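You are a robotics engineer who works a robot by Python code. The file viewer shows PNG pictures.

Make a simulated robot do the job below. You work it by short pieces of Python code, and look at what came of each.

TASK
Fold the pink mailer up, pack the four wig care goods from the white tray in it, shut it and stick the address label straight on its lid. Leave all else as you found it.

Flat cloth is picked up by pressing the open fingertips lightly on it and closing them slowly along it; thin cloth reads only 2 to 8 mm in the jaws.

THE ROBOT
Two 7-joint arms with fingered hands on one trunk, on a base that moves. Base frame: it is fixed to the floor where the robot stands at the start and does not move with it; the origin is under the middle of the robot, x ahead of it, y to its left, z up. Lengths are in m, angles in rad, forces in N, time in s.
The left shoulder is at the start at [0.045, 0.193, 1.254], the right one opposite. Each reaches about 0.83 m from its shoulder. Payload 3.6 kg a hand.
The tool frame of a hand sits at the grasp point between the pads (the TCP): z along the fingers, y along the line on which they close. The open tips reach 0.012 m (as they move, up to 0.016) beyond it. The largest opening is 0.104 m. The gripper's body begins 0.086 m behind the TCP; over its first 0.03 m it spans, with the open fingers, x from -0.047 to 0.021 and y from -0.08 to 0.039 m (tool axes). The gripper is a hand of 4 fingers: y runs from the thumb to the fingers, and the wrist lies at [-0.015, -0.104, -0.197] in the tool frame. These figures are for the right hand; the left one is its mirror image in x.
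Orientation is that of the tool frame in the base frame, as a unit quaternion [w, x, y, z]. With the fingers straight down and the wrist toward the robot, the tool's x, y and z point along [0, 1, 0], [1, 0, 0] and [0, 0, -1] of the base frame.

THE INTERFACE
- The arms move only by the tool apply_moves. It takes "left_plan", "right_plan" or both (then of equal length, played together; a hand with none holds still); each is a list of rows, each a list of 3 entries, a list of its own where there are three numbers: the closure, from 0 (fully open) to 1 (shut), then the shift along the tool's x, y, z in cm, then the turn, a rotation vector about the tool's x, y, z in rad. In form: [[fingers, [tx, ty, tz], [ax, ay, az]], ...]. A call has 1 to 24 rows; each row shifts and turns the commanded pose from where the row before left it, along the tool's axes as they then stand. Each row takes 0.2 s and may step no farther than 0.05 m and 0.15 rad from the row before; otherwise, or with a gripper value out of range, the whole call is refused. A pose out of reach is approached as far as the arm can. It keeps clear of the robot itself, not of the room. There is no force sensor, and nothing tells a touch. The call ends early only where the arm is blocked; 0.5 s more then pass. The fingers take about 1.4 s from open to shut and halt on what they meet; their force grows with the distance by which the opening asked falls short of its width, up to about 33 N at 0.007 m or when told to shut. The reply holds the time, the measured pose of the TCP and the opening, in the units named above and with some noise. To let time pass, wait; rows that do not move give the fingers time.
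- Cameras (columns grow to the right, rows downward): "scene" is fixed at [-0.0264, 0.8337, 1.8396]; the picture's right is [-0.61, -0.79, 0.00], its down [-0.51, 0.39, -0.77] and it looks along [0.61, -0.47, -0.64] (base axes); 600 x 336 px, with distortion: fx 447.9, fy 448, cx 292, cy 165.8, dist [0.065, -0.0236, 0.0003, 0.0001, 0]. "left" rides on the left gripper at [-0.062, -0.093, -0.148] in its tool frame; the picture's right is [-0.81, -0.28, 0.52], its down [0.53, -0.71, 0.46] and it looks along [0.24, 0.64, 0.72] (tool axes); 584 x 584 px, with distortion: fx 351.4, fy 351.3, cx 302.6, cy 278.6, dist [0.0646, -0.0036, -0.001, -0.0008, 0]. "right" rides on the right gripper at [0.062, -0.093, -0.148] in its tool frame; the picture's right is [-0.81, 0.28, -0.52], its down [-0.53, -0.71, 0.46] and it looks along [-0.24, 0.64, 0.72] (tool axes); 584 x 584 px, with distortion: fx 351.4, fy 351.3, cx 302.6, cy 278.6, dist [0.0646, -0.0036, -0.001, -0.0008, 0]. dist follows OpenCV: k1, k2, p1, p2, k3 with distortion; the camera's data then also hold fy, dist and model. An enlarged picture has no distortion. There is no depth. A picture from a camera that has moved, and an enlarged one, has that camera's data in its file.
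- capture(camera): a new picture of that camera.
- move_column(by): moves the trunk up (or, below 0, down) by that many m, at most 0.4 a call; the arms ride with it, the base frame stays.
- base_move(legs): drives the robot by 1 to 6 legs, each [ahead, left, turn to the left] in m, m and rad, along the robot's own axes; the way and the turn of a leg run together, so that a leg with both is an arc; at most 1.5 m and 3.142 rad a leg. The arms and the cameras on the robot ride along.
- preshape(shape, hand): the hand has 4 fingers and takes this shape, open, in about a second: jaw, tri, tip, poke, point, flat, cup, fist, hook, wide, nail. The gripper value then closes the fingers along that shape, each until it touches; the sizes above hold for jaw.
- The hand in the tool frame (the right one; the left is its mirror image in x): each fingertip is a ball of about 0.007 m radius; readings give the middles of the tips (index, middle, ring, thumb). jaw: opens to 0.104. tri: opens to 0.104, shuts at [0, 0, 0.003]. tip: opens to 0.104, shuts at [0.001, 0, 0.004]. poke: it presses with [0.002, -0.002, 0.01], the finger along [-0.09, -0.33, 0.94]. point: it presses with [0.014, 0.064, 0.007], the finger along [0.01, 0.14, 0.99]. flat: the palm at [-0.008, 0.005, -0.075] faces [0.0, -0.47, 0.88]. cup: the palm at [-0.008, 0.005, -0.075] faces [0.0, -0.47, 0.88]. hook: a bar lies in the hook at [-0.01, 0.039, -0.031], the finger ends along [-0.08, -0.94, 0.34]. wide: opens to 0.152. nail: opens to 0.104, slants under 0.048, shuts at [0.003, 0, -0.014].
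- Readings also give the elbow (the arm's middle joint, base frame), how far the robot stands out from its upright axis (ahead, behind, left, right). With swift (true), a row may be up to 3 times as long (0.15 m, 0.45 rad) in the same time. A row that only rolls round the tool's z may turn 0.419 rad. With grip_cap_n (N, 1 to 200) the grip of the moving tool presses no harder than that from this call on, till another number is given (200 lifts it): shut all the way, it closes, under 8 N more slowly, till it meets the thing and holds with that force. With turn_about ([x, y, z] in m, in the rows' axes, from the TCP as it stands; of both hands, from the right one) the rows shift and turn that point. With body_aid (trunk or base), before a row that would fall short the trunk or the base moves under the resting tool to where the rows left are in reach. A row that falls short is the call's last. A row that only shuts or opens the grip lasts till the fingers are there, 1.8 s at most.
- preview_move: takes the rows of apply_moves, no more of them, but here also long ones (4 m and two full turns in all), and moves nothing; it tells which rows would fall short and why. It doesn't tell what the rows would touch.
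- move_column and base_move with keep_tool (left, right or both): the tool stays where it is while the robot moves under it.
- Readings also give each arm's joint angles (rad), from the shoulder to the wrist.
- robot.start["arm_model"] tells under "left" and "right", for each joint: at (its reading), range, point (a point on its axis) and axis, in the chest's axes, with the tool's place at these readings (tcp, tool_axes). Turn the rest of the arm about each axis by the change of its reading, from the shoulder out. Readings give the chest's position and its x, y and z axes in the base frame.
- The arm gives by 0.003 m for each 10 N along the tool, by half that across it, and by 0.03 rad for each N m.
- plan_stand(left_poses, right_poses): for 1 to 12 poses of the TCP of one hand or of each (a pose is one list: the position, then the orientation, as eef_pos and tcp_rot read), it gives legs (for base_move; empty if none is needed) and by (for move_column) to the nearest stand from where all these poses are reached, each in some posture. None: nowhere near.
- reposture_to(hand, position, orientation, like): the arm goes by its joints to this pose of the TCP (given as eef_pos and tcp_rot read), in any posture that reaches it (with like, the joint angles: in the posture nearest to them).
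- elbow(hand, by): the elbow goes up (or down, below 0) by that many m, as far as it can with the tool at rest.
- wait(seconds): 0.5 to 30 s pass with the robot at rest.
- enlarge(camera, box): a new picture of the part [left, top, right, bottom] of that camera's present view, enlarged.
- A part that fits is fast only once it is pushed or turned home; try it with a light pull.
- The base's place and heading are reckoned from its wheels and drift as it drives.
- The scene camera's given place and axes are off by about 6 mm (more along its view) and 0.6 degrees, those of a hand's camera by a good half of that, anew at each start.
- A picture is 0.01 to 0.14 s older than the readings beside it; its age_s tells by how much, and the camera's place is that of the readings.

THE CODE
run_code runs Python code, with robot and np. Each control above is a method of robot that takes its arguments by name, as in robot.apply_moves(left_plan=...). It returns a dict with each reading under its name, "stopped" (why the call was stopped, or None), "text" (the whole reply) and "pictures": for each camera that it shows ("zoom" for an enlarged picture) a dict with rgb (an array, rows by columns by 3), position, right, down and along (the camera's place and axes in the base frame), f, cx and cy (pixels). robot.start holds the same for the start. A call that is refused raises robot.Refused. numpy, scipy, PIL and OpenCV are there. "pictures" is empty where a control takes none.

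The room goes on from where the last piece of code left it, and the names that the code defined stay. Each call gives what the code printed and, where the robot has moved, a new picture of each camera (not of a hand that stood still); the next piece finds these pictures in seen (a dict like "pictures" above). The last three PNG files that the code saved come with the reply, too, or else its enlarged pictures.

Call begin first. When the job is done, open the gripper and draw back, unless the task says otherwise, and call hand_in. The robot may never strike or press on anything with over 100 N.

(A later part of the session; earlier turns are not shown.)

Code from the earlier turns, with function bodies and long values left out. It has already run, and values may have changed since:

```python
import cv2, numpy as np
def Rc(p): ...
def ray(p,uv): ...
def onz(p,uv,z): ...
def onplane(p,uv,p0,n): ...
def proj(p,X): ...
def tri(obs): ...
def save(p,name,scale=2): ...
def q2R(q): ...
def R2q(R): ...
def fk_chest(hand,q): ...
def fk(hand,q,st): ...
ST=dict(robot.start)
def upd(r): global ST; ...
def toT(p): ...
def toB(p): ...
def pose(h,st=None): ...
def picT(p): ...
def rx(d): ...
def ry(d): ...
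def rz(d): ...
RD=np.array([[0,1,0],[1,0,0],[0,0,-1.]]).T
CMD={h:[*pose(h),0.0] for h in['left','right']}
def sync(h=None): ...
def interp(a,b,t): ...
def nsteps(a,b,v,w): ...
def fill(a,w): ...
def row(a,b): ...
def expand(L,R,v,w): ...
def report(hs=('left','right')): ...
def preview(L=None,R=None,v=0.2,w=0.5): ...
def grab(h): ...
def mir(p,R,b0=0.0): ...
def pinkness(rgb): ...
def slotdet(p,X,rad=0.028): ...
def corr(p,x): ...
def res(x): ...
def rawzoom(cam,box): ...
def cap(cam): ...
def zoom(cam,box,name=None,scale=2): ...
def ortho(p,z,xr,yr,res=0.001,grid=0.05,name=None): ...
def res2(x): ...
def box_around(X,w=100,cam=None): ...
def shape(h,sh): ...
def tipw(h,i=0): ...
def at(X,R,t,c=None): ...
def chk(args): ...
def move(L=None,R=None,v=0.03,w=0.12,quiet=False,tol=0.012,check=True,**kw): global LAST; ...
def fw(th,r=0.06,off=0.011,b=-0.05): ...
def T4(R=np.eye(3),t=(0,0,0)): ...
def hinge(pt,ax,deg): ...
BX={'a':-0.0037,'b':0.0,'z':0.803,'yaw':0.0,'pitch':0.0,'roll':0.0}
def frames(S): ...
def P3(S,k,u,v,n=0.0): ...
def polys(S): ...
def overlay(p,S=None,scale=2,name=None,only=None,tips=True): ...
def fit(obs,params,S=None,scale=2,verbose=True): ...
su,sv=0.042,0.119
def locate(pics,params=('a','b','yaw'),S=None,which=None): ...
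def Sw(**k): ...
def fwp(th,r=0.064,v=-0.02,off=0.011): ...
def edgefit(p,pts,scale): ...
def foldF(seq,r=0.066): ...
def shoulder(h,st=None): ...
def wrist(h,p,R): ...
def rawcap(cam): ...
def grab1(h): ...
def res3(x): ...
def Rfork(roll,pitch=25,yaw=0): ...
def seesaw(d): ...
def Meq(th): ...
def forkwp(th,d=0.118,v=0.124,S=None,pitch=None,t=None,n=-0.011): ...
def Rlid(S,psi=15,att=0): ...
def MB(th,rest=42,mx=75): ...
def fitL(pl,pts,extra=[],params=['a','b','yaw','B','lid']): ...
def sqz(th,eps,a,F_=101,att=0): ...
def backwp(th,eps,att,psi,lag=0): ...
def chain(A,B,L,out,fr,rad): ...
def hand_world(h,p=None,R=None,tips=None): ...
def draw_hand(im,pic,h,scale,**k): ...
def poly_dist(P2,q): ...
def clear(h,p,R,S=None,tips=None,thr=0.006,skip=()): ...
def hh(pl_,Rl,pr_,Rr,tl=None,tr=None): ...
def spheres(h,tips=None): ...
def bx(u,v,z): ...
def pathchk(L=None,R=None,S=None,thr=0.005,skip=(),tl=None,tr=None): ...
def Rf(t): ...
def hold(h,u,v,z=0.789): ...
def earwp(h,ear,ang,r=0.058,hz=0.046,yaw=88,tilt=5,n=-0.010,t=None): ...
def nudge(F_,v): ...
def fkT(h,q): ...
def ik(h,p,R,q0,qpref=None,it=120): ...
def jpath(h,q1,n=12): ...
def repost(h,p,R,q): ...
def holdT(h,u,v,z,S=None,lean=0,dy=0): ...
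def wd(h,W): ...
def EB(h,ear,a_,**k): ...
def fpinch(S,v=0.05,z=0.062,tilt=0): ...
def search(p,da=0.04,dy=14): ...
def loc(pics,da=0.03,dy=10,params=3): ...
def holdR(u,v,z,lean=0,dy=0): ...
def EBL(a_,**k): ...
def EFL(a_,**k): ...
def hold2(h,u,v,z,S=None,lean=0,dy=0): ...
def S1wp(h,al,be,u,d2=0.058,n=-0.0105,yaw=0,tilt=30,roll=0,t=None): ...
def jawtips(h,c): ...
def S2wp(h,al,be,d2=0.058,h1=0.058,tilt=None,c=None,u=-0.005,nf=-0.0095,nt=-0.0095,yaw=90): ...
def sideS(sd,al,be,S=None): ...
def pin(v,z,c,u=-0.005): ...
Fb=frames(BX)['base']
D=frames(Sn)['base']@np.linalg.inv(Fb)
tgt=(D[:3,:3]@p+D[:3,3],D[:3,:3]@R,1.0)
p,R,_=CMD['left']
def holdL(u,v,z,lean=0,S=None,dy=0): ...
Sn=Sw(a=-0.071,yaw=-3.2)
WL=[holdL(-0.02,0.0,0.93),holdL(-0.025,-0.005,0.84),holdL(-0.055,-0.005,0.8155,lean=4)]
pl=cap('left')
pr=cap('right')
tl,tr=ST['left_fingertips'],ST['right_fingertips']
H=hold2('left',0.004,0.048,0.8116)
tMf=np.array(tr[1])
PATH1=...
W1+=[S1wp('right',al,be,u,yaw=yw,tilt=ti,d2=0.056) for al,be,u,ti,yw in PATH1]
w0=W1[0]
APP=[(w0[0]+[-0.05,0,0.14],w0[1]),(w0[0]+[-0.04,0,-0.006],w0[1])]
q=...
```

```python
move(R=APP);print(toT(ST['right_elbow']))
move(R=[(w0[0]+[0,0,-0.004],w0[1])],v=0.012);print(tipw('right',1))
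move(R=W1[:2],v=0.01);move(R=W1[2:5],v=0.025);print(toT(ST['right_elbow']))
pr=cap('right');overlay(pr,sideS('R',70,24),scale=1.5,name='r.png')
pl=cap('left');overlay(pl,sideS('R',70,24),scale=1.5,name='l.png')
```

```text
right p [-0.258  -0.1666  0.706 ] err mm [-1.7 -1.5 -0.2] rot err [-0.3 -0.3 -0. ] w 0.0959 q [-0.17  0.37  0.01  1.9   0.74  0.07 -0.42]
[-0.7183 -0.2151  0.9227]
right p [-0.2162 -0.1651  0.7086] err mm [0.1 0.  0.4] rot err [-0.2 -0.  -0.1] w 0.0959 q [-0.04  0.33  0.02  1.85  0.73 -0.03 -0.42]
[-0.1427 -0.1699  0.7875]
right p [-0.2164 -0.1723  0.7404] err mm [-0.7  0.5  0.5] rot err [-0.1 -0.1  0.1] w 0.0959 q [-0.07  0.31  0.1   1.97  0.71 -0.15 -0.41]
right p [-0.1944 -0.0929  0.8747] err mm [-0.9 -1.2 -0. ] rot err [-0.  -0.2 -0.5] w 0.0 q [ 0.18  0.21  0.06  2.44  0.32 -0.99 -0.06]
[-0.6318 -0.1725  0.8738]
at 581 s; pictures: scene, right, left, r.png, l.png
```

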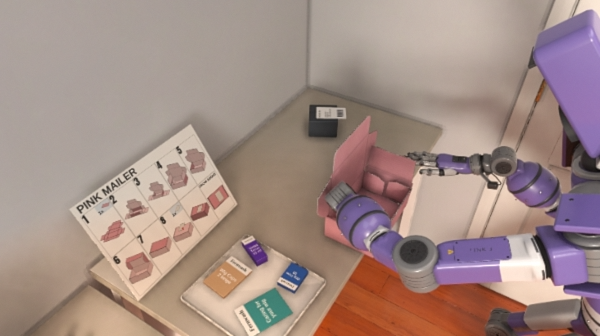

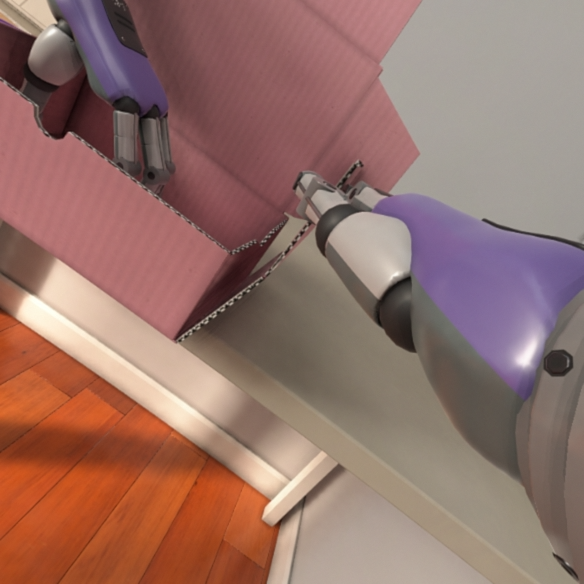

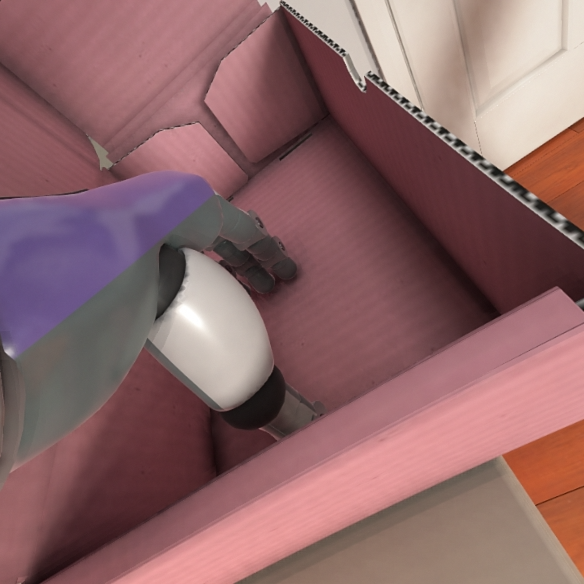

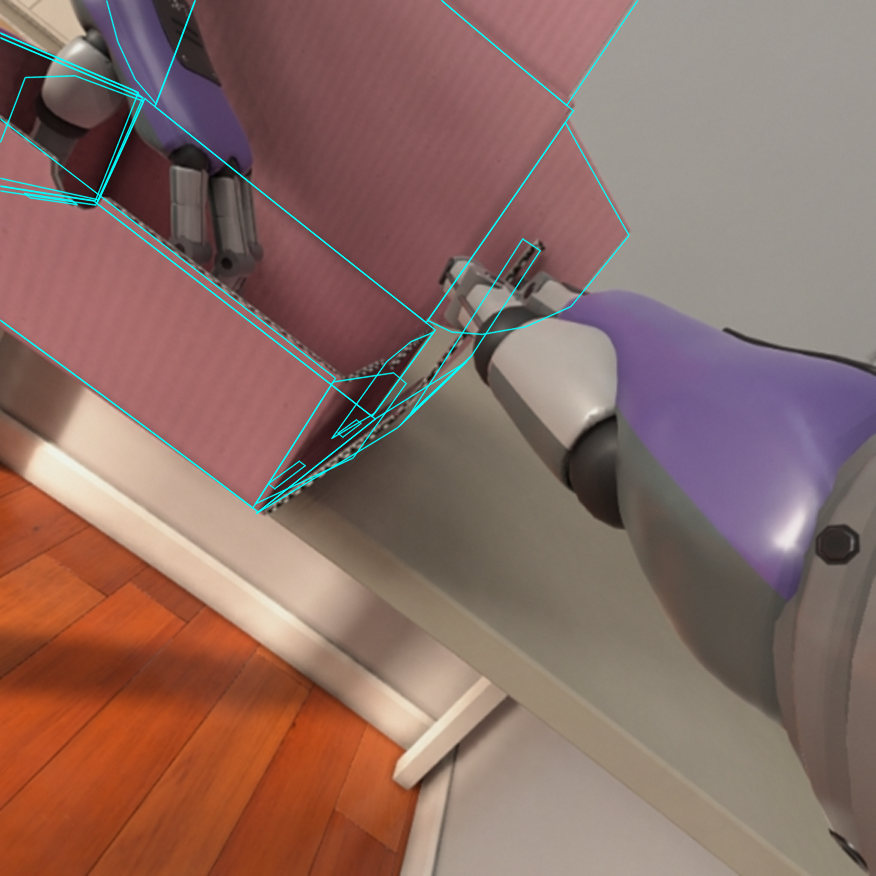

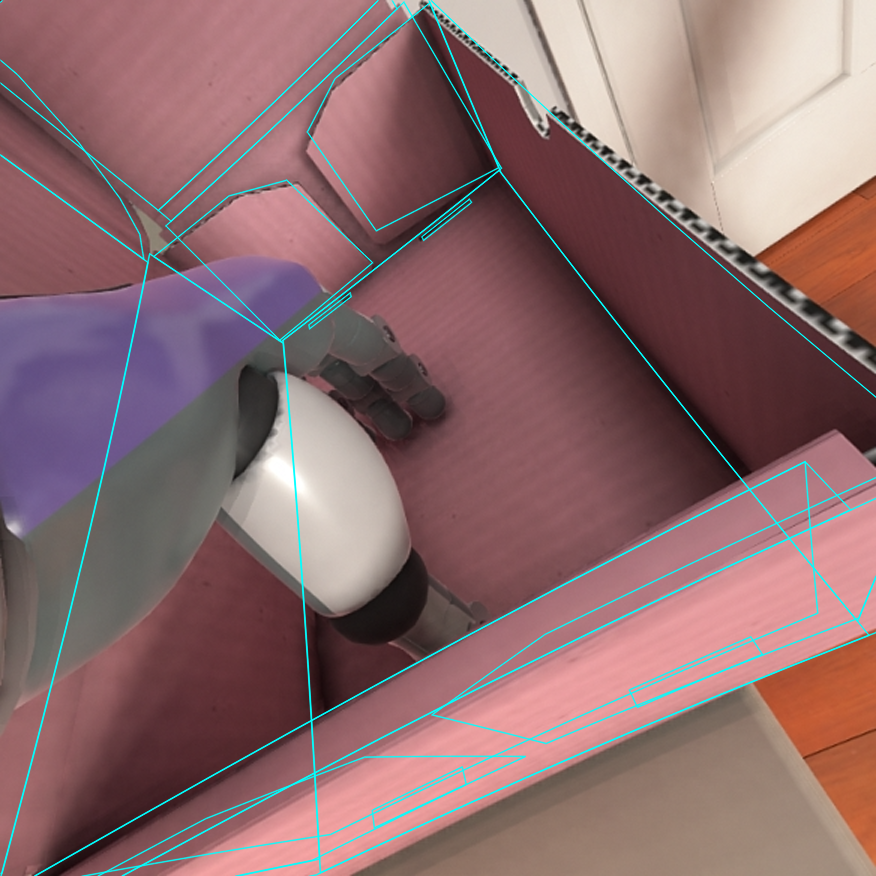

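```python
move(R=W1[5:],v=0.022)
pl=cap('left');overlay(pl,sideS('R',90,92),scale=1.5,name='l.png')
BK=[S1wp('right',al,be,-0.042,yaw=10,tilt=26,d2=0.054) for al,be in [(88,72),(75,55),(55,40),(45,28)]]
move(R=BK,v=0.025)
BX.update(oR=55,sR=39,iR=8,eFR=88)
p,R=pose('right');move(R=[(p+[-0.02,-0.04,0.03],R),(p+[0.02,-0.07,0.10],rz(45)@ry(-15)@RD)])
shape('right','jaw')
pr=cap('right');overlay(pr,scale=1.5,name='r.png');print(toT(ST['right_elbow']))
```

```text
right p [-0.1879  0.0088  0.8331] err mm [ 0.6 -2.   1.4] rot err [ 0.3 -0.5 -0.2] w 0.0 q [ 0.29  0.23 -0.45  2.31 -0.32 -1.02  0.46]
right p [-0.1985 -0.1394  0.8486] err mm [-0.2  0.7  0.7] rot err [ 0.1 -0.2 -0.2] w 0.0 q [ 0.08  0.64 -0.02  2.38  0.15 -0.81  0.48]
right p [-0.1783 -0.2107  0.9497] err mm [ 0.2 -1.3  1.1] rot err [-0.1 -0.1  0.1] w 0.0 q [-0.35  1.53  0.67  2.01  1.98 -0.61 -0.66]
[-0.5446 -0.4176  1.1565]
at 588 s; pictures: scene, right, l.png, r.png
```

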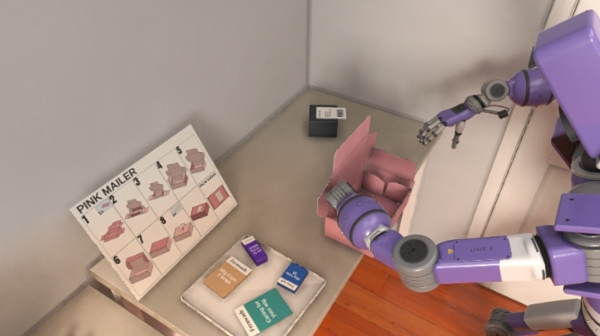

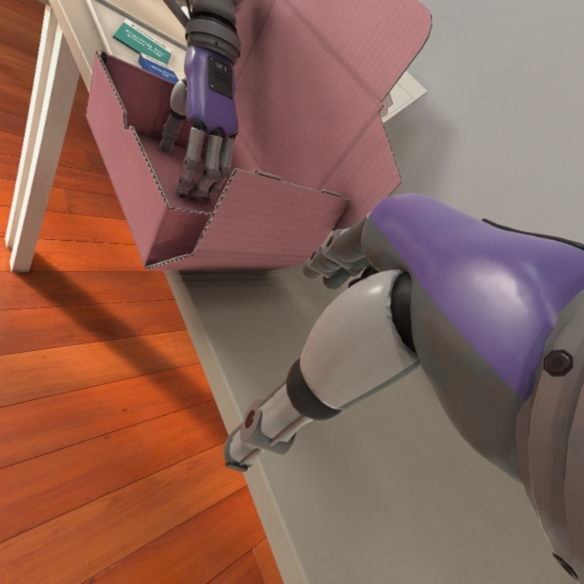

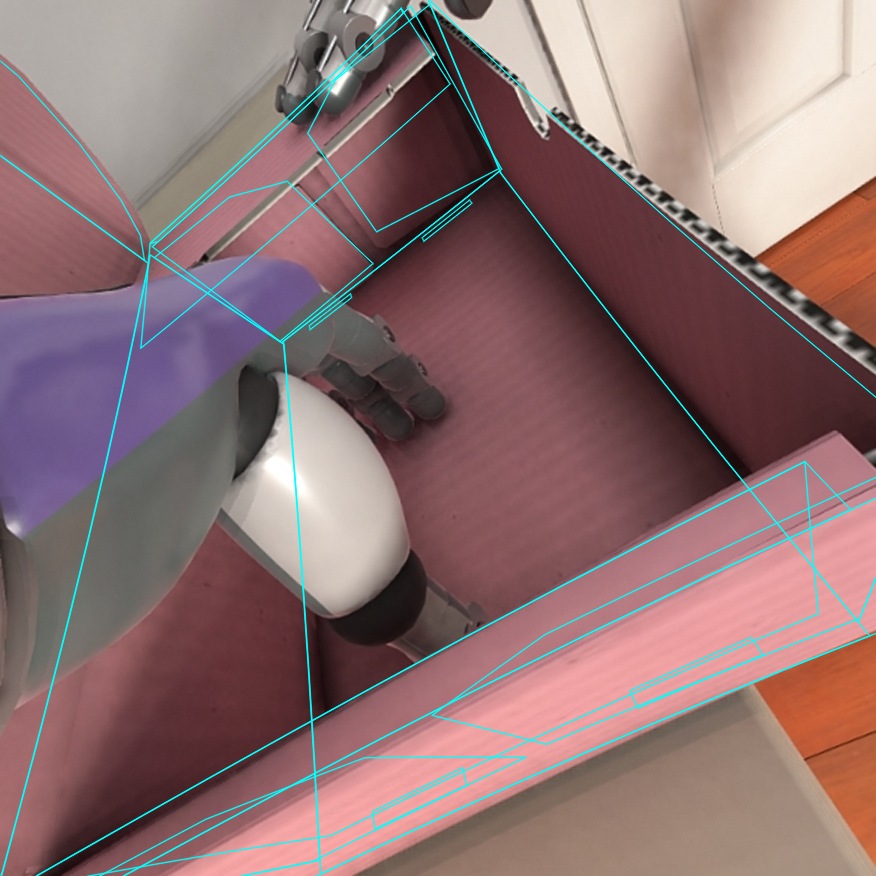

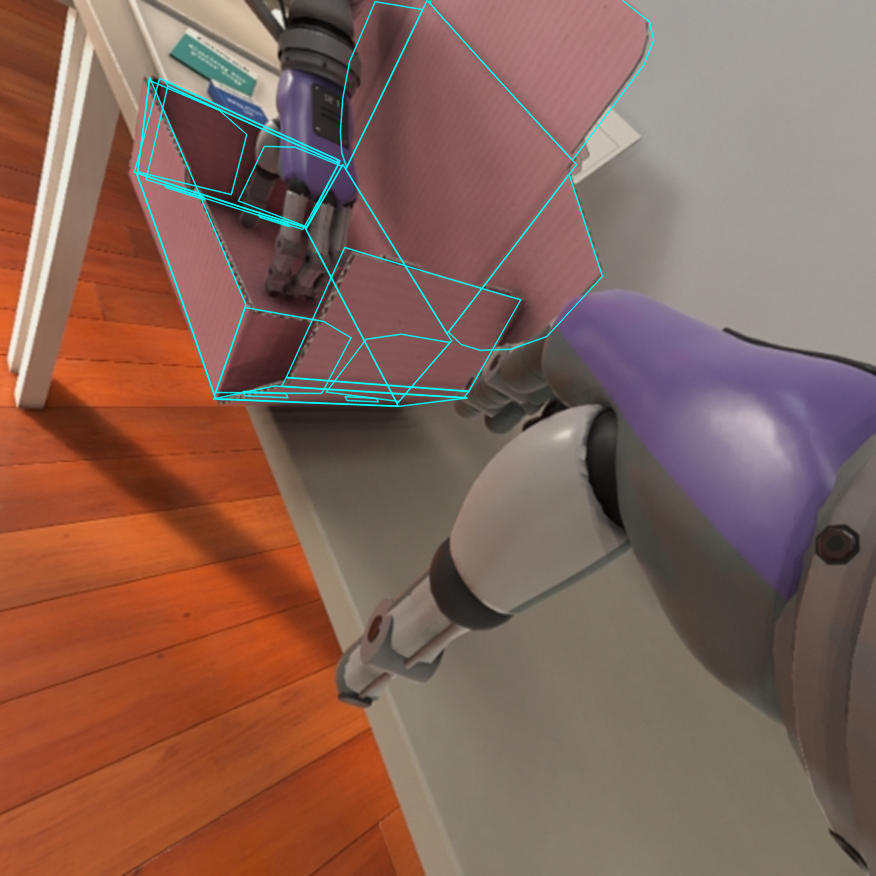

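```python
move(L=[hold2('left',0.004,0.048,0.817)],v=0.01)
upd(robot.base_move(legs=[[0.10,0,0]],keep_tool='left'));sync()
move(L=[hold2('left',0.004,0.048,0.8045)],v=0.008)
P2=[dict(al=48,be=40,tilt=42,c=0),dict(al=55,be=46,tilt=42,c=0),dict(al=72,be=50,tilt=42,c=0.05),dict(al=86,be=58,tilt=42,c=0.2),dict(al=90,be=75,h1=0.06),dict(al=90,be=92,h1=0.058,d2=0.056),dict(al=90,be=108,h1=0.054,d2=0.054),dict(al=90,be=124,d2=0.051,h1=0.049),dict(al=90,be=140,d2=0.048,h1=0.045),dict(al=90,be=156,d2=0.044,h1=0.042)]
W2=[S2wp('right',**k)[0] for k in P2]
for k,w in zip(P2,W2):
    T=jawtips('right',w[2]);wr=w[0]+w[1]@np.array([-0.015,-0.104,-0.197])
    print(k['al'],k['be'],'c %.2f'%w[2],w[0],'wr',wr,[x for x in clear('right',w[0],w[1],sideS('R',k['al'],k['be']),T,thr=0.006) if x[0] not in 'eio'],hh(*pose('left'),w[0],w[1],tl,T))
w0=W2[0];APP=[(w0[0]+[0,-0.03,0.03],w0[1],0.0),w0]
pathchk(R=APP);print(preview(R=APP+W2)[:300])
pr=cap('right');overlay(pr,scale=1.5,name='r.png')
```

```text
left p [-0.0642  0.1399  0.8207] err mm [ 2.1 -0.3  0.7] rot err [-0.3 -0.4 -0.1] w 0.0836 q [ 1.65  0.45 -1.33  1.1   1.81 -1.14 -1.17]
left p [-0.066   0.1374  0.8147] err mm [-0.5 -1.   7.1] rot err [-0.1  0.1  0. ] w 0.083 q [ 1.56  0.69 -1.38  1.64  1.67 -0.98 -0.87]
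48 40 c 0.00 [-0.0893 -0.1461  0.8904] wr [-0.086  -0.3557  0.9673] [] f1_3-f1_7 179
55 46 c 0.00 [-0.088  -0.1236  0.8978] wr [-0.0847 -0.3332  0.9746] [] f1_3-f1_7 162
72 50 c 0.05 [-0.0854 -0.0771  0.9052] wr [-0.0821 -0.2867  0.982 ] [] f1_2-f1_7 125
86 58 c 0.20 [-0.0829 -0.0314  0.9006] wr [-0.0796 -0.241   0.9774] [] f1_2-f1_7 86
90 75 c 0.33 [-0.0817 -0.01    0.8904] wr [-0.0778 -0.21    0.9896] [] f1_2-f1_7 60
90 92 c 0.38 [-0.0815 -0.0077  0.8809] wr [-0.0765 -0.1862  1.015 ] [] f1_2-f1_7 49
90 108 c 0.44 [-0.0816 -0.0081  0.871 ] wr [-0.0754 -0.1666  1.0282] [] f1_3-f1_7 43
90 124 c 0.52 [-0.0817 -0.011   0.8617] wr [-0.0747 -0.1532  1.0337] [] f1_3-f1_5 42
90 140 c 0.62 [-0.082  -0.0153  0.8543] wr [-0.074 -0.142  1.038] [] f1_3-f1_5 43
90 156 c 0.73 [-0.0823 -0.0209  0.8497] wr [-0.0739 -0.1392  1.0388] [] f1_3-f1_4 51
clear: {} hands f1_3-f1_7 182
every row is in reach
right fingertips at the last pose, as now bent (base frame): [[0.607, 0.005, 0.851], [0.621, 0.012, 0.85], [0.638, 0.016, 0.854], [0.648, -0.104, 0.843]]
at 593 s; pictures: scene, right, r.png
```

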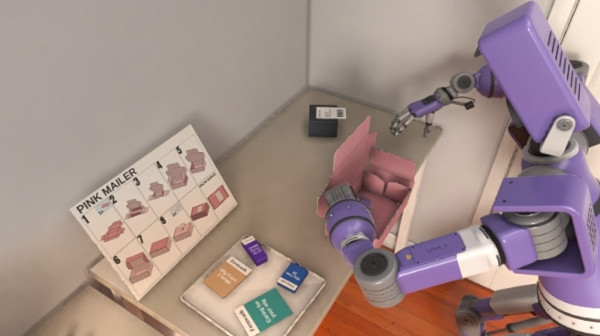

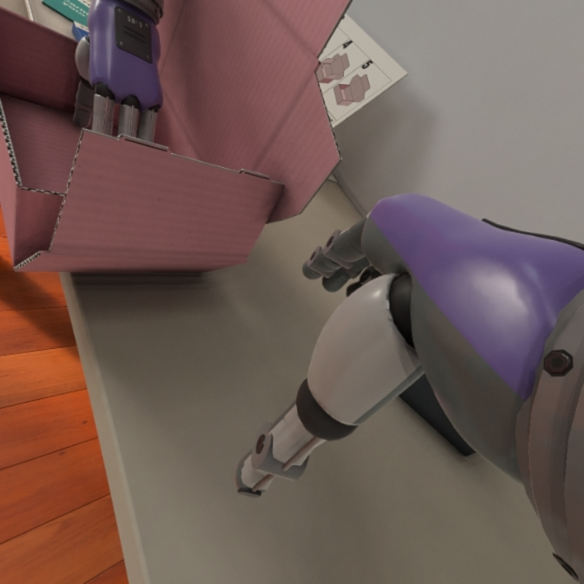

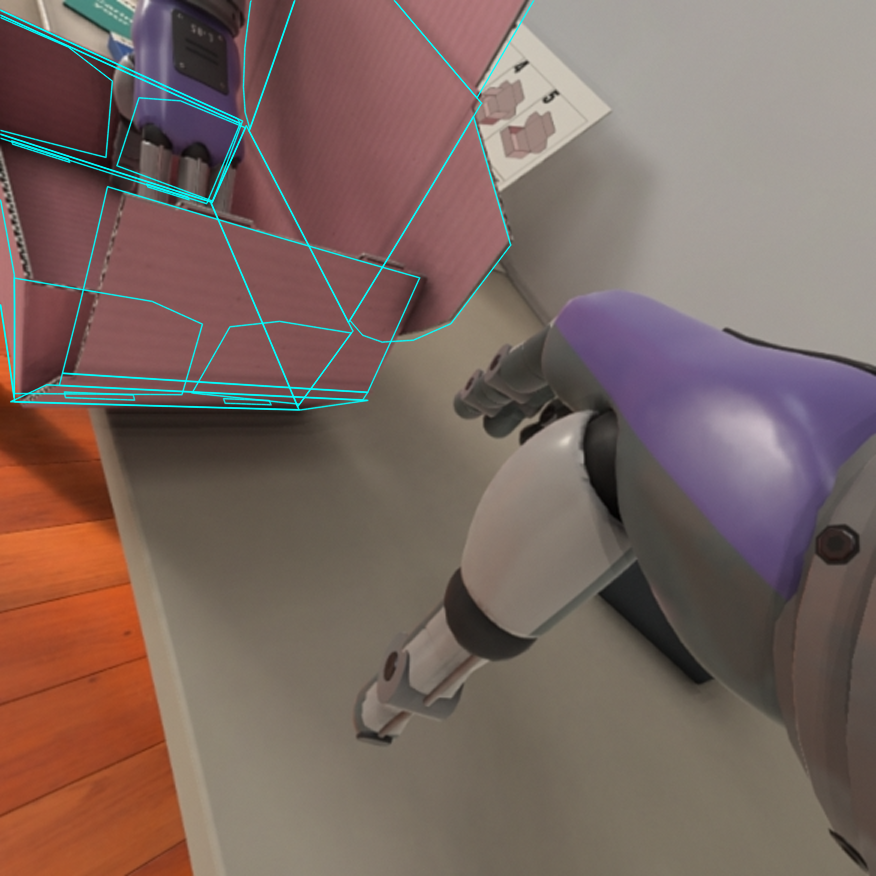

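```python
fit([(pr,'iR',(-0.073,-0.293,-0.001),(124,196)),(pr,'iR',(0.073,-0.293,-0.001),(424,281)),(pr,'oR',(-0.08,-0.125,-0.001),(24,405)),(pr,'F',(-0.1585,-0.122,-0.001),(28,280)),(pr,'oR',(0.08,-0.206,-0.001),(372,396))],['a','b','yaw','F','iR'],scale=1.5)
W2=[S2wp('right',**k)[0] for k in P2];w0=W2[0];APP=[(w0[0]+[0,-0.03,0.03],w0[1],0.0),w0]
move(R=APP,grip_cap_n=25);print(toT(ST['right_elbow']))
move(R=W2[1:7],v=0.018,w=0.09)
pl=cap('left');pr=cap('right');S=sideS('R',90,108)
overlay(pl,S,scale=1.5,name='l.png');overlay(pr,S,scale=1.5,name='r.png')
```

```text
{'a': np.float64(-0.0704), 'b': np.float64(0.0923), 'yaw': np.float64(-1.4984), 'F': np.float64(84.8297), 'iR': np.float64(7.4351)} res mm [1.2 2.4 1.4 0.8 1.1]
right p [-0.0814 -0.1455  0.8901] err mm [ 0.2  0.1 -0.3] rot err [ 0.1 -0.   0.1] w 0.0968 q [ 0.86  0.81 -0.24  1.32  2.22 -1.57 -1.54]
[-0.3601 -0.3281  0.9773]
right p [-0.0774 -0.008   0.8729] err mm [ 0.6 -0.5  1.9] rot err [-0.3 -0.2 -0.3] w 0.056 q [ 1.07  0.75 -0.62  1.76  1.7  -1.23 -0.99]
at 602 s; pictures: scene, right, l.png, r.png
```

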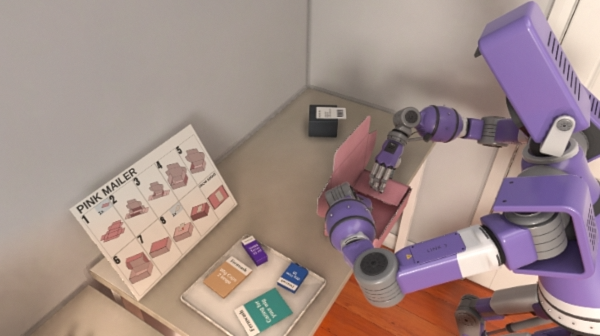

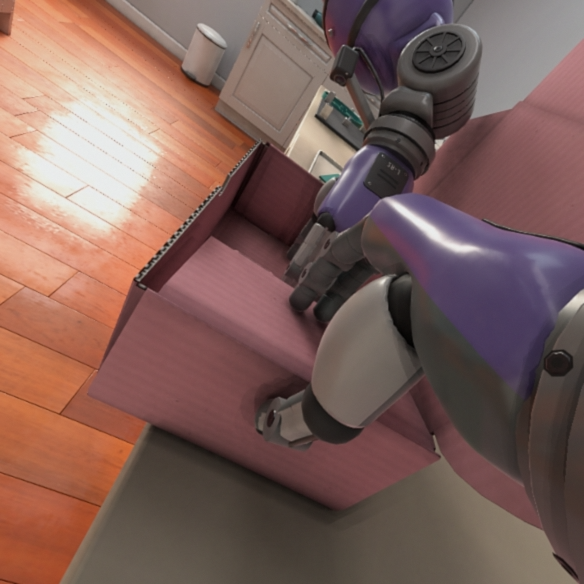

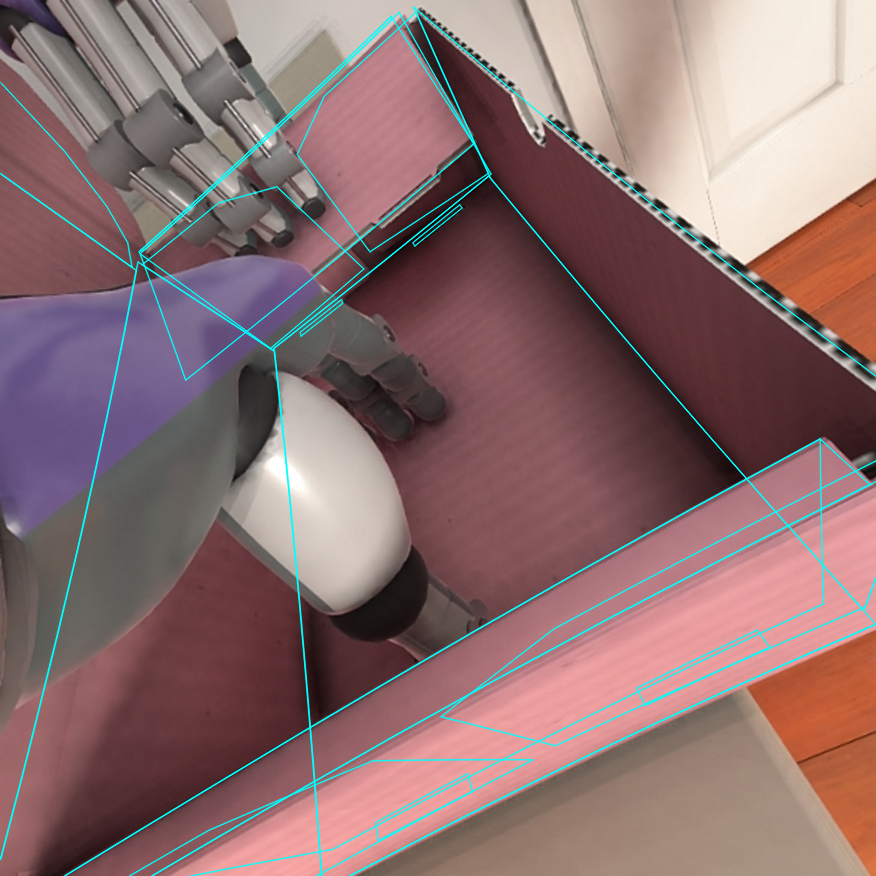

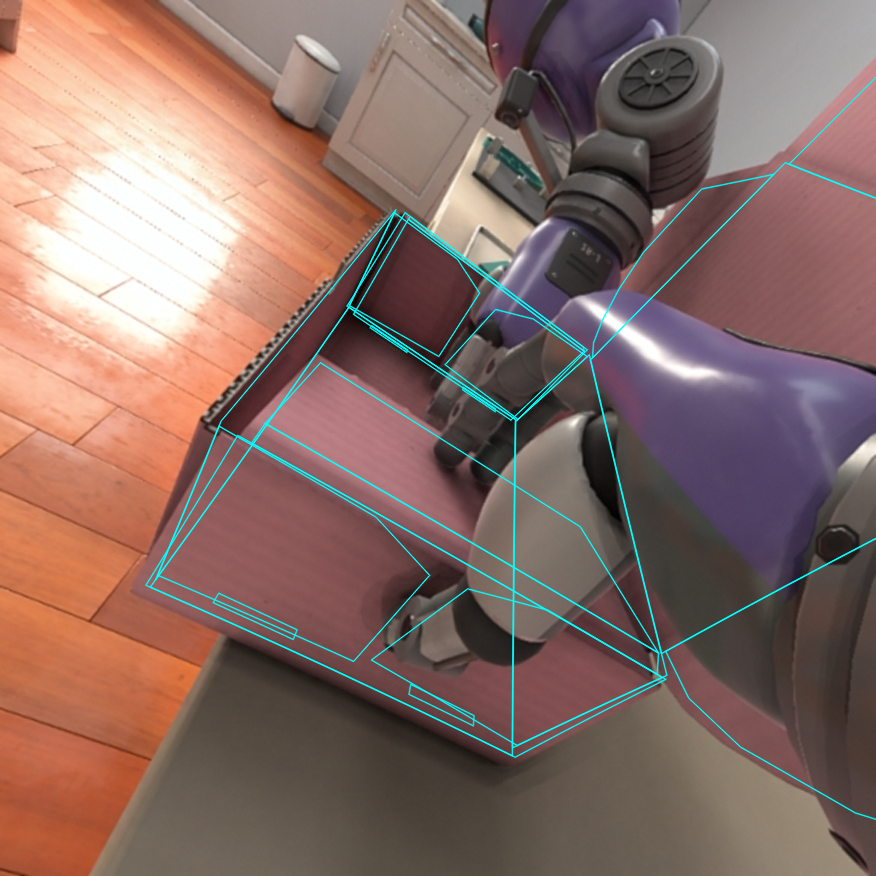

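```python
move(R=W2[7:10],v=0.008,w=0.06)
upd(robot.wait(seconds=0.5));report(['right'])
Fi=np.linalg.inv(frames(BX)['base']);print([(Fi@np.r_[tipw('right',i),1])[:3] for i in range(4)])
zoom('left',[130,0,390,260],'z1.png',1.5)
Rp=rz(BX['yaw']+90)@RD
move(R=[pin(-0.1165,0.848,0.78),pin(-0.119,0.847,0.85),pin(-0.121,0.847,0.92),pin(-0.122,0.847,1.0)],v=0.003,w=0.03)
upd(robot.wait(seconds=0.7));report(['right'])
print([(Fi@np.r_[tipw('right',i),1])[:3] for i in range(4)])
zoom('left',[130,0,390,260],'z2.png',1.5);zoom('left',[250,105,330,185],'z3.png',1.2)
```

```text
right p [-0.0775 -0.019   0.8487] err mm [ 0.9  1.2 -1. ] rot err [-0.  -0.1  0.1] w 0.0408 q [ 1.15  0.74 -0.74  1.78  1.51 -1.31 -0.86]
right p [-0.0787 -0.0192  0.8513] err mm [-0.3  1.1  1.6] rot err [-0.  -0.1 -0. ] w 0.0342 q [ 1.15  0.74 -0.74  1.79  1.51 -1.31 -0.86]
[array([-0.0111, -0.0865,  0.0466]), array([ 0.0054, -0.0851,  0.0469]), array([ 0.0222, -0.0877,  0.0497]), array([-0.0051, -0.1335,  0.0434])]
right p [-0.0783 -0.0276  0.8489] err mm [0.3 2.  1.9] rot err [ 0.4 -0.3  0.1] w 0.018 q [ 1.18  0.75 -0.76  1.8   1.47 -1.34 -0.83]
right p [-0.0786 -0.0276  0.8489] err mm [0.  2.  1.9] rot err [ 0.4 -0.3  0.2] w 0.0177 q [ 1.18  0.75 -0.76  1.8   1.47 -1.34 -0.83]
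[array([-0.0093, -0.1041,  0.0424]), array([ 0.0045, -0.1038,  0.0427]), array([ 0.0219, -0.1037,  0.047 ]), array([-0.0051, -0.1339,  0.0444])]
at 608 s; pictures: scene, right, z1.png, z2.png, z3.png
```

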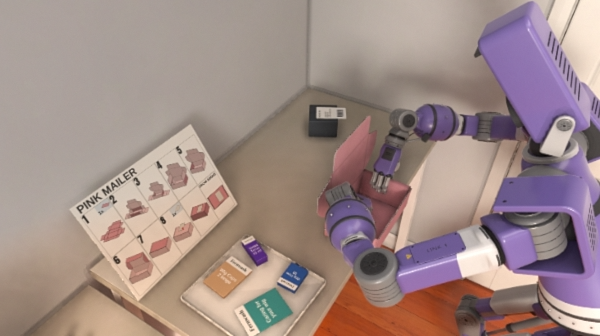

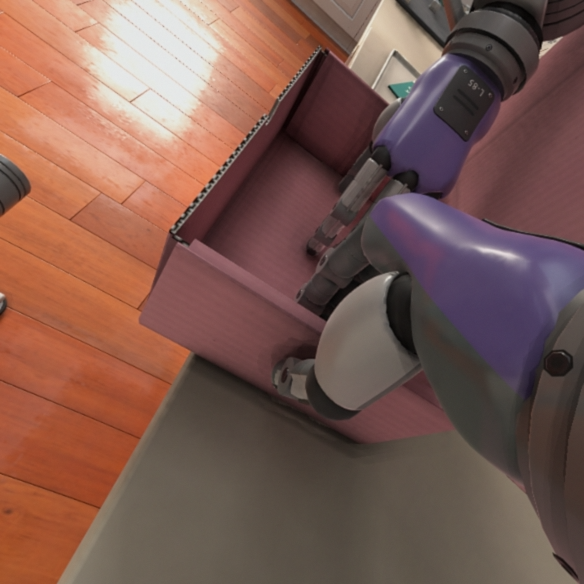

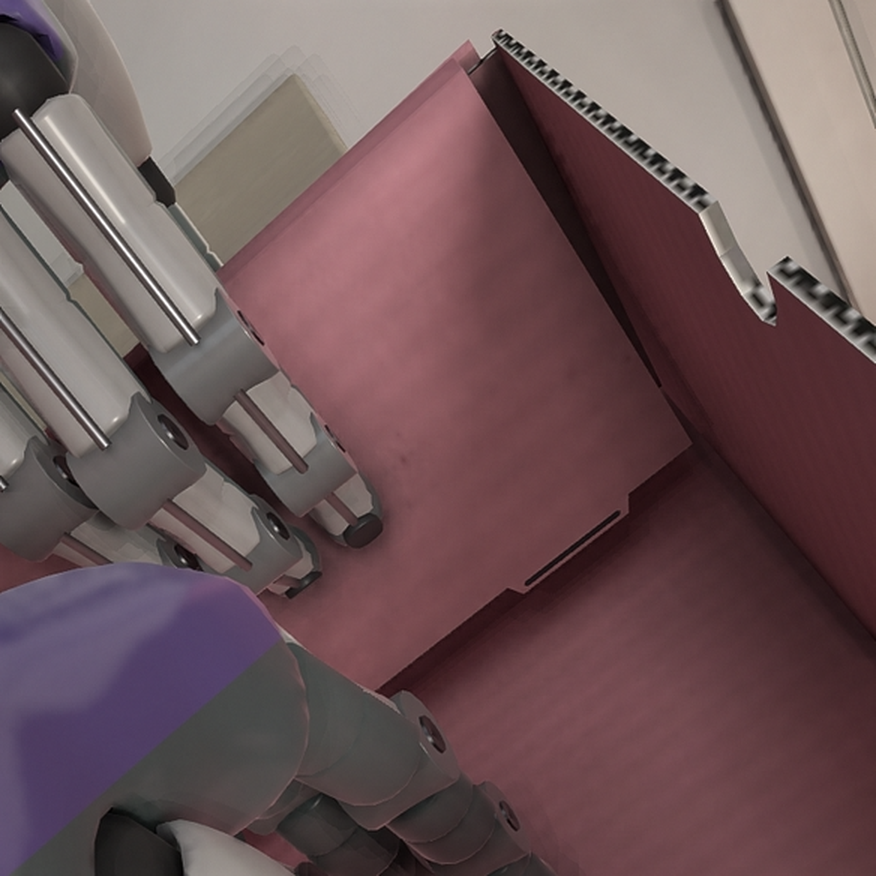

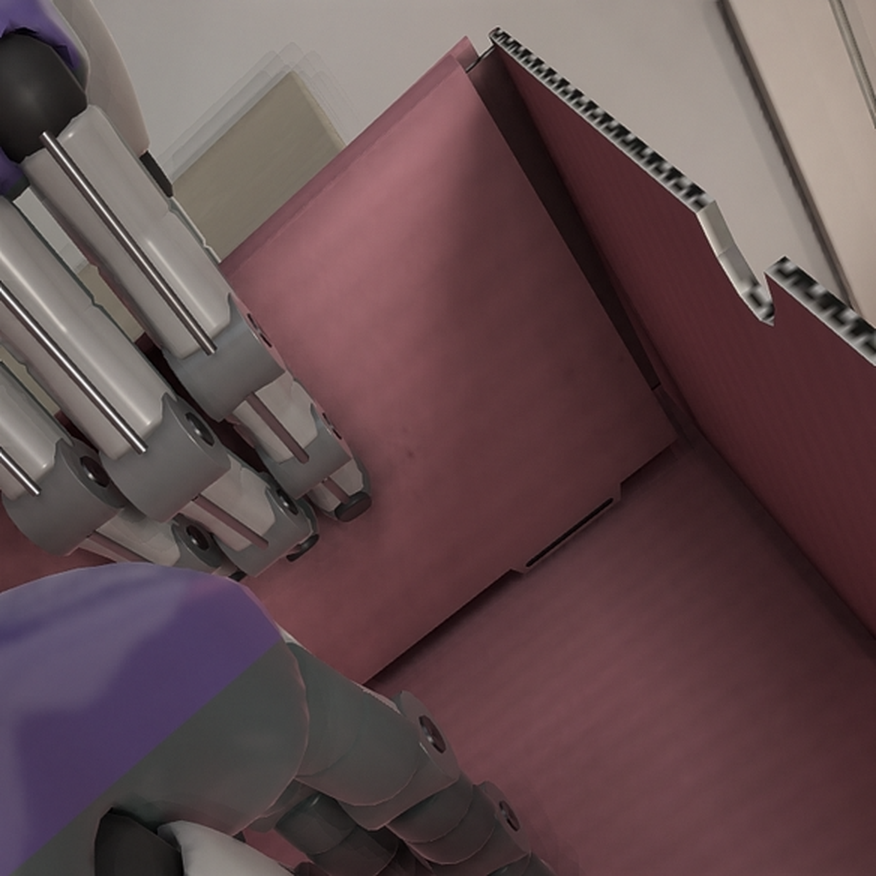

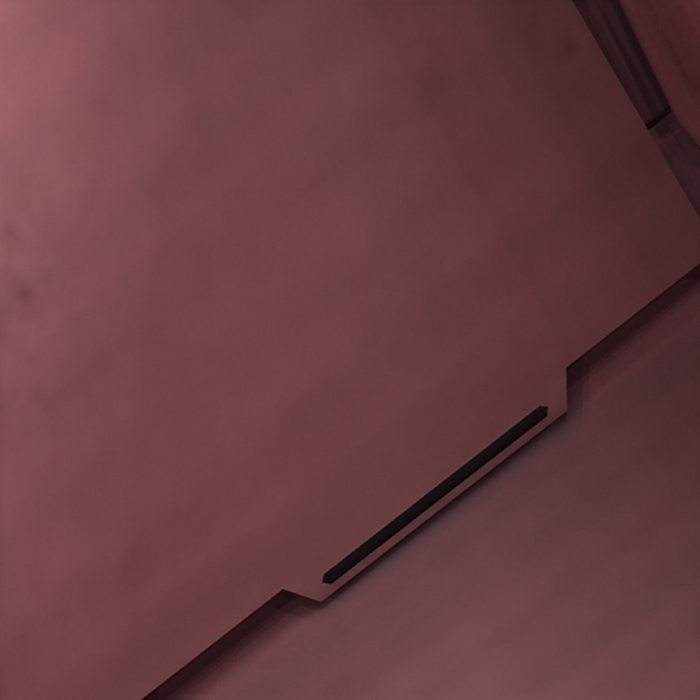

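```python
move(R=[pin(-0.122,0.8465,1.0)],grip_cap_n=40)
upd(robot.wait(seconds=1.0));report(['right'])
print([(Fi@np.r_[tipw('right',i),1])[:3] for i in range(4)])
zoom('left',[130,0,390,260],'z2.png',1.5)
```

```text
right p [-0.0785 -0.0276  0.849 ] err mm [0.1 1.9 2.5] rot err [ 0.4 -0.4  0.1] w 0.0156 q [ 1.18  0.75 -0.76  1.8   1.47 -1.34 -0.83]
right p [-0.0786 -0.028   0.8489] err mm [0.1 1.5 2.4] rot err [ 0.3 -0.4  0.2] w 0.0151 q [ 1.18  0.75 -0.76  1.8   1.47 -1.34 -0.83]
[array([-0.0099, -0.1069,  0.0429]), array([ 0.0057, -0.1066,  0.043 ]), array([ 0.0222, -0.1062,  0.0473]), array([-0.0048, -0.1335,  0.0444])]
at 609 s; pictures: scene, z2.png
```

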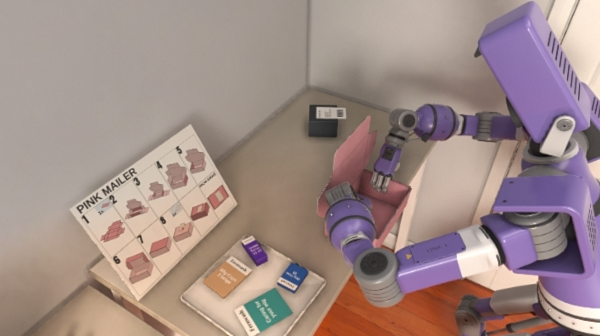

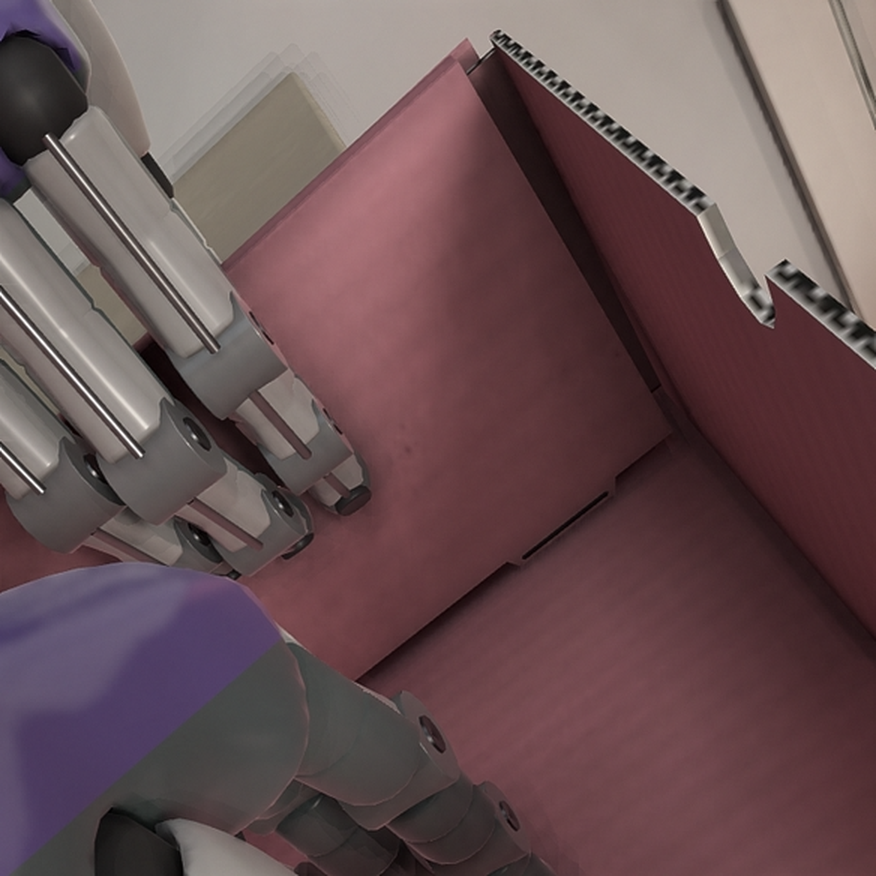

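```python
move(R=[pin(-0.1165,0.8475,0.73)],v=0.003)
move(R=[pin(-0.1155,0.835,0.70)],v=0.004)
upd(robot.wait(seconds=0.5));report(['right'])
print([(Fi@np.r_[tipw('right',i),1])[:3] for i in range(4)])
move(R=[pin(-0.1195,0.835,0.82),pin(-0.1225,0.835,0.92),pin(-0.123,0.835,1.0)],v=0.003)
upd(robot.wait(seconds=0.8));report(['right'])
print([(Fi@np.r_[tipw('right',i),1])[:3] for i in range(4)])
zoom('left',[130,0,390,260],'z2.png',1.5);zoom('left',[250,105,330,185],'z3.png',1.2)
```

```text
right p [-0.0784 -0.0239  0.8485] err mm [0.1 0.1 1. ] rot err [-0.  -0.2  0.1] w 0.0245 q [ 1.18  0.74 -0.77  1.8   1.46 -1.35 -0.82]
right p [-0.0789 -0.0233  0.8344] err mm [-0.4 -0.2 -0.6] rot err [-0.  -0.2  0.1] w 0.0321 q [ 1.16  0.73 -0.78  1.78  1.44 -1.33 -0.83]
right p [-0.0788 -0.0232  0.8346] err mm [-0.4 -0.1 -0.4] rot err [-0.  -0.2  0.1] w 0.0321 q [ 1.16  0.73 -0.78  1.78  1.44 -1.33 -0.83]
[array([-0.011 , -0.0939,  0.0276]), array([ 0.0054, -0.092 ,  0.0285]), array([ 0.0223, -0.0926,  0.0321]), array([-0.0042, -0.1387,  0.0294])]
right p [-0.0778 -0.0299  0.834 ] err mm [ 0.9  0.6 -1. ] rot err [ 0.2 -0.4  0.2] w 0.0029 q [ 1.16  0.74 -0.76  1.78  1.46 -1.33 -0.86]
right p [-0.0778 -0.0298  0.834 ] err mm [ 0.8  0.8 -1. ] rot err [ 0.1 -0.2  0.4] w 0.003 q [ 1.16  0.74 -0.76  1.78  1.46 -1.33 -0.86]
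[array([-0.0101, -0.1146,  0.0268]), array([ 0.005 , -0.1132,  0.0283]), array([ 0.0237, -0.1129,  0.0303]), array([-0.0047, -0.132 ,  0.0299])]
at 617 s; pictures: scene, right, z2.png, z3.png
```

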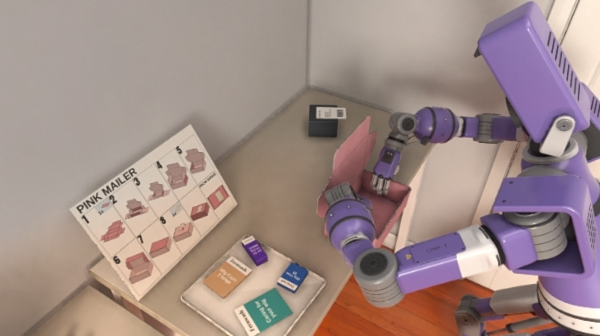

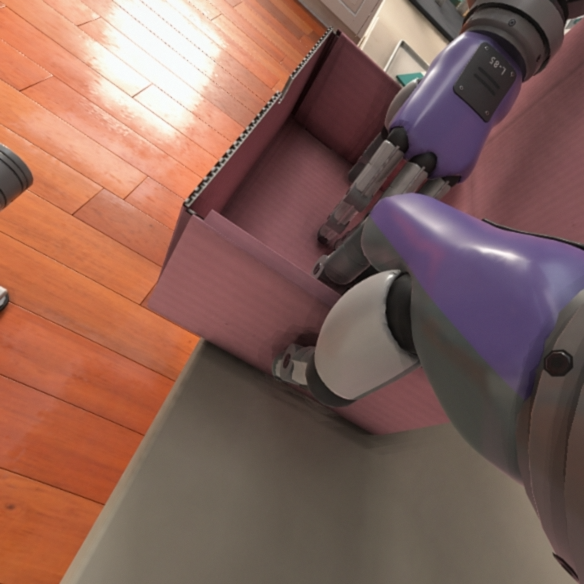

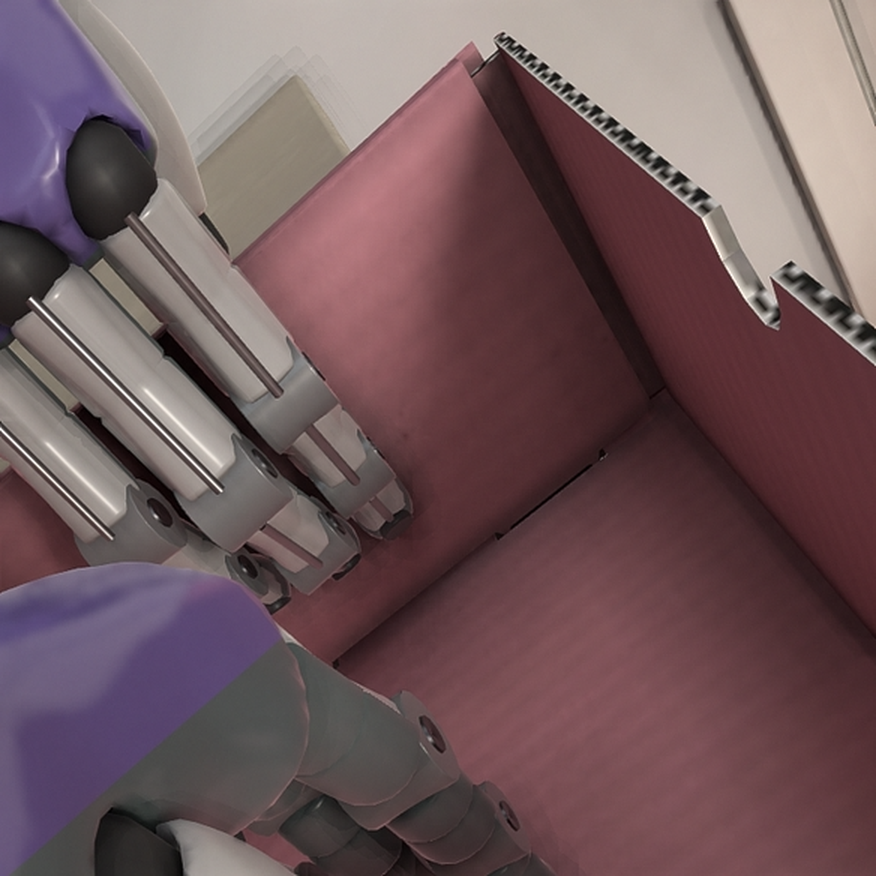

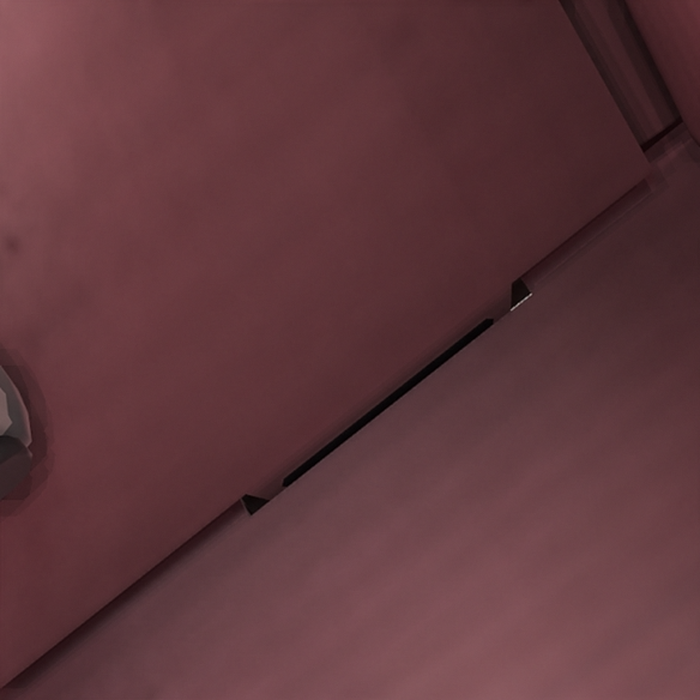

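```python
move(R=[pin(-0.123,0.835,0.8),pin(-0.122,0.835,0.6)],v=0.004)
upd(robot.wait(seconds=0.5))
zoom('left',[250,105,330,185],'z3.png',1.2)
BX.update(oR=90,sR=90,iR=90,eFR=90,eBR=90)
move(R=[pin(-0.122,0.93,0.6),(bx(-0.03,-0.19,0.98),rz(60)@RD,0.3)])
move(L=[hold2('left',0.004,0.048,0.82)],v=0.01)
move(L=[hold2('left',-0.01,0.04,0.93),(bx(-0.04,0.14,0.98),rz(-60)@RD,0.3)])
pl=cap('left');pr=cap('right')
overlay(pl,scale=1.5,name='l.png');overlay(pr,scale=1.5,name='r.png')
```

```text
right p [-0.078  -0.0298  0.8343] err mm [ 0.7 -0.3 -0.7] rot err [ 0.  -0.4  0.2] w 0.0404 q [ 1.16  0.74 -0.77  1.78  1.45 -1.33 -0.85]
right p [-0.1064 -0.0964  0.981 ] err mm [-1.   0.5  1. ] rot err [-0.1 -0.5  0.2] w 0.0726 q [ 1.22  1.09 -0.52  2.17  1.52 -1.34 -0.19]
left p [-0.0678  0.1379  0.824 ] err mm [-1.3 -1.3  0.6] rot err [-0.   0.2  0.3] w 0.0826 q [ 1.58  0.71 -1.39  1.68  1.66 -0.98 -0.8 ]
left p [-0.1072  0.2326  0.9818] err mm [-0.4 -0.7  1.8] rot err [-0.2 -0.   0.1] w 0.1051 q [ 1.78  1.17 -1.22  2.2   1.56 -1.06 -0.04]
at 625 s; pictures: scene, right, left, z3.png, l.png, r.png
```

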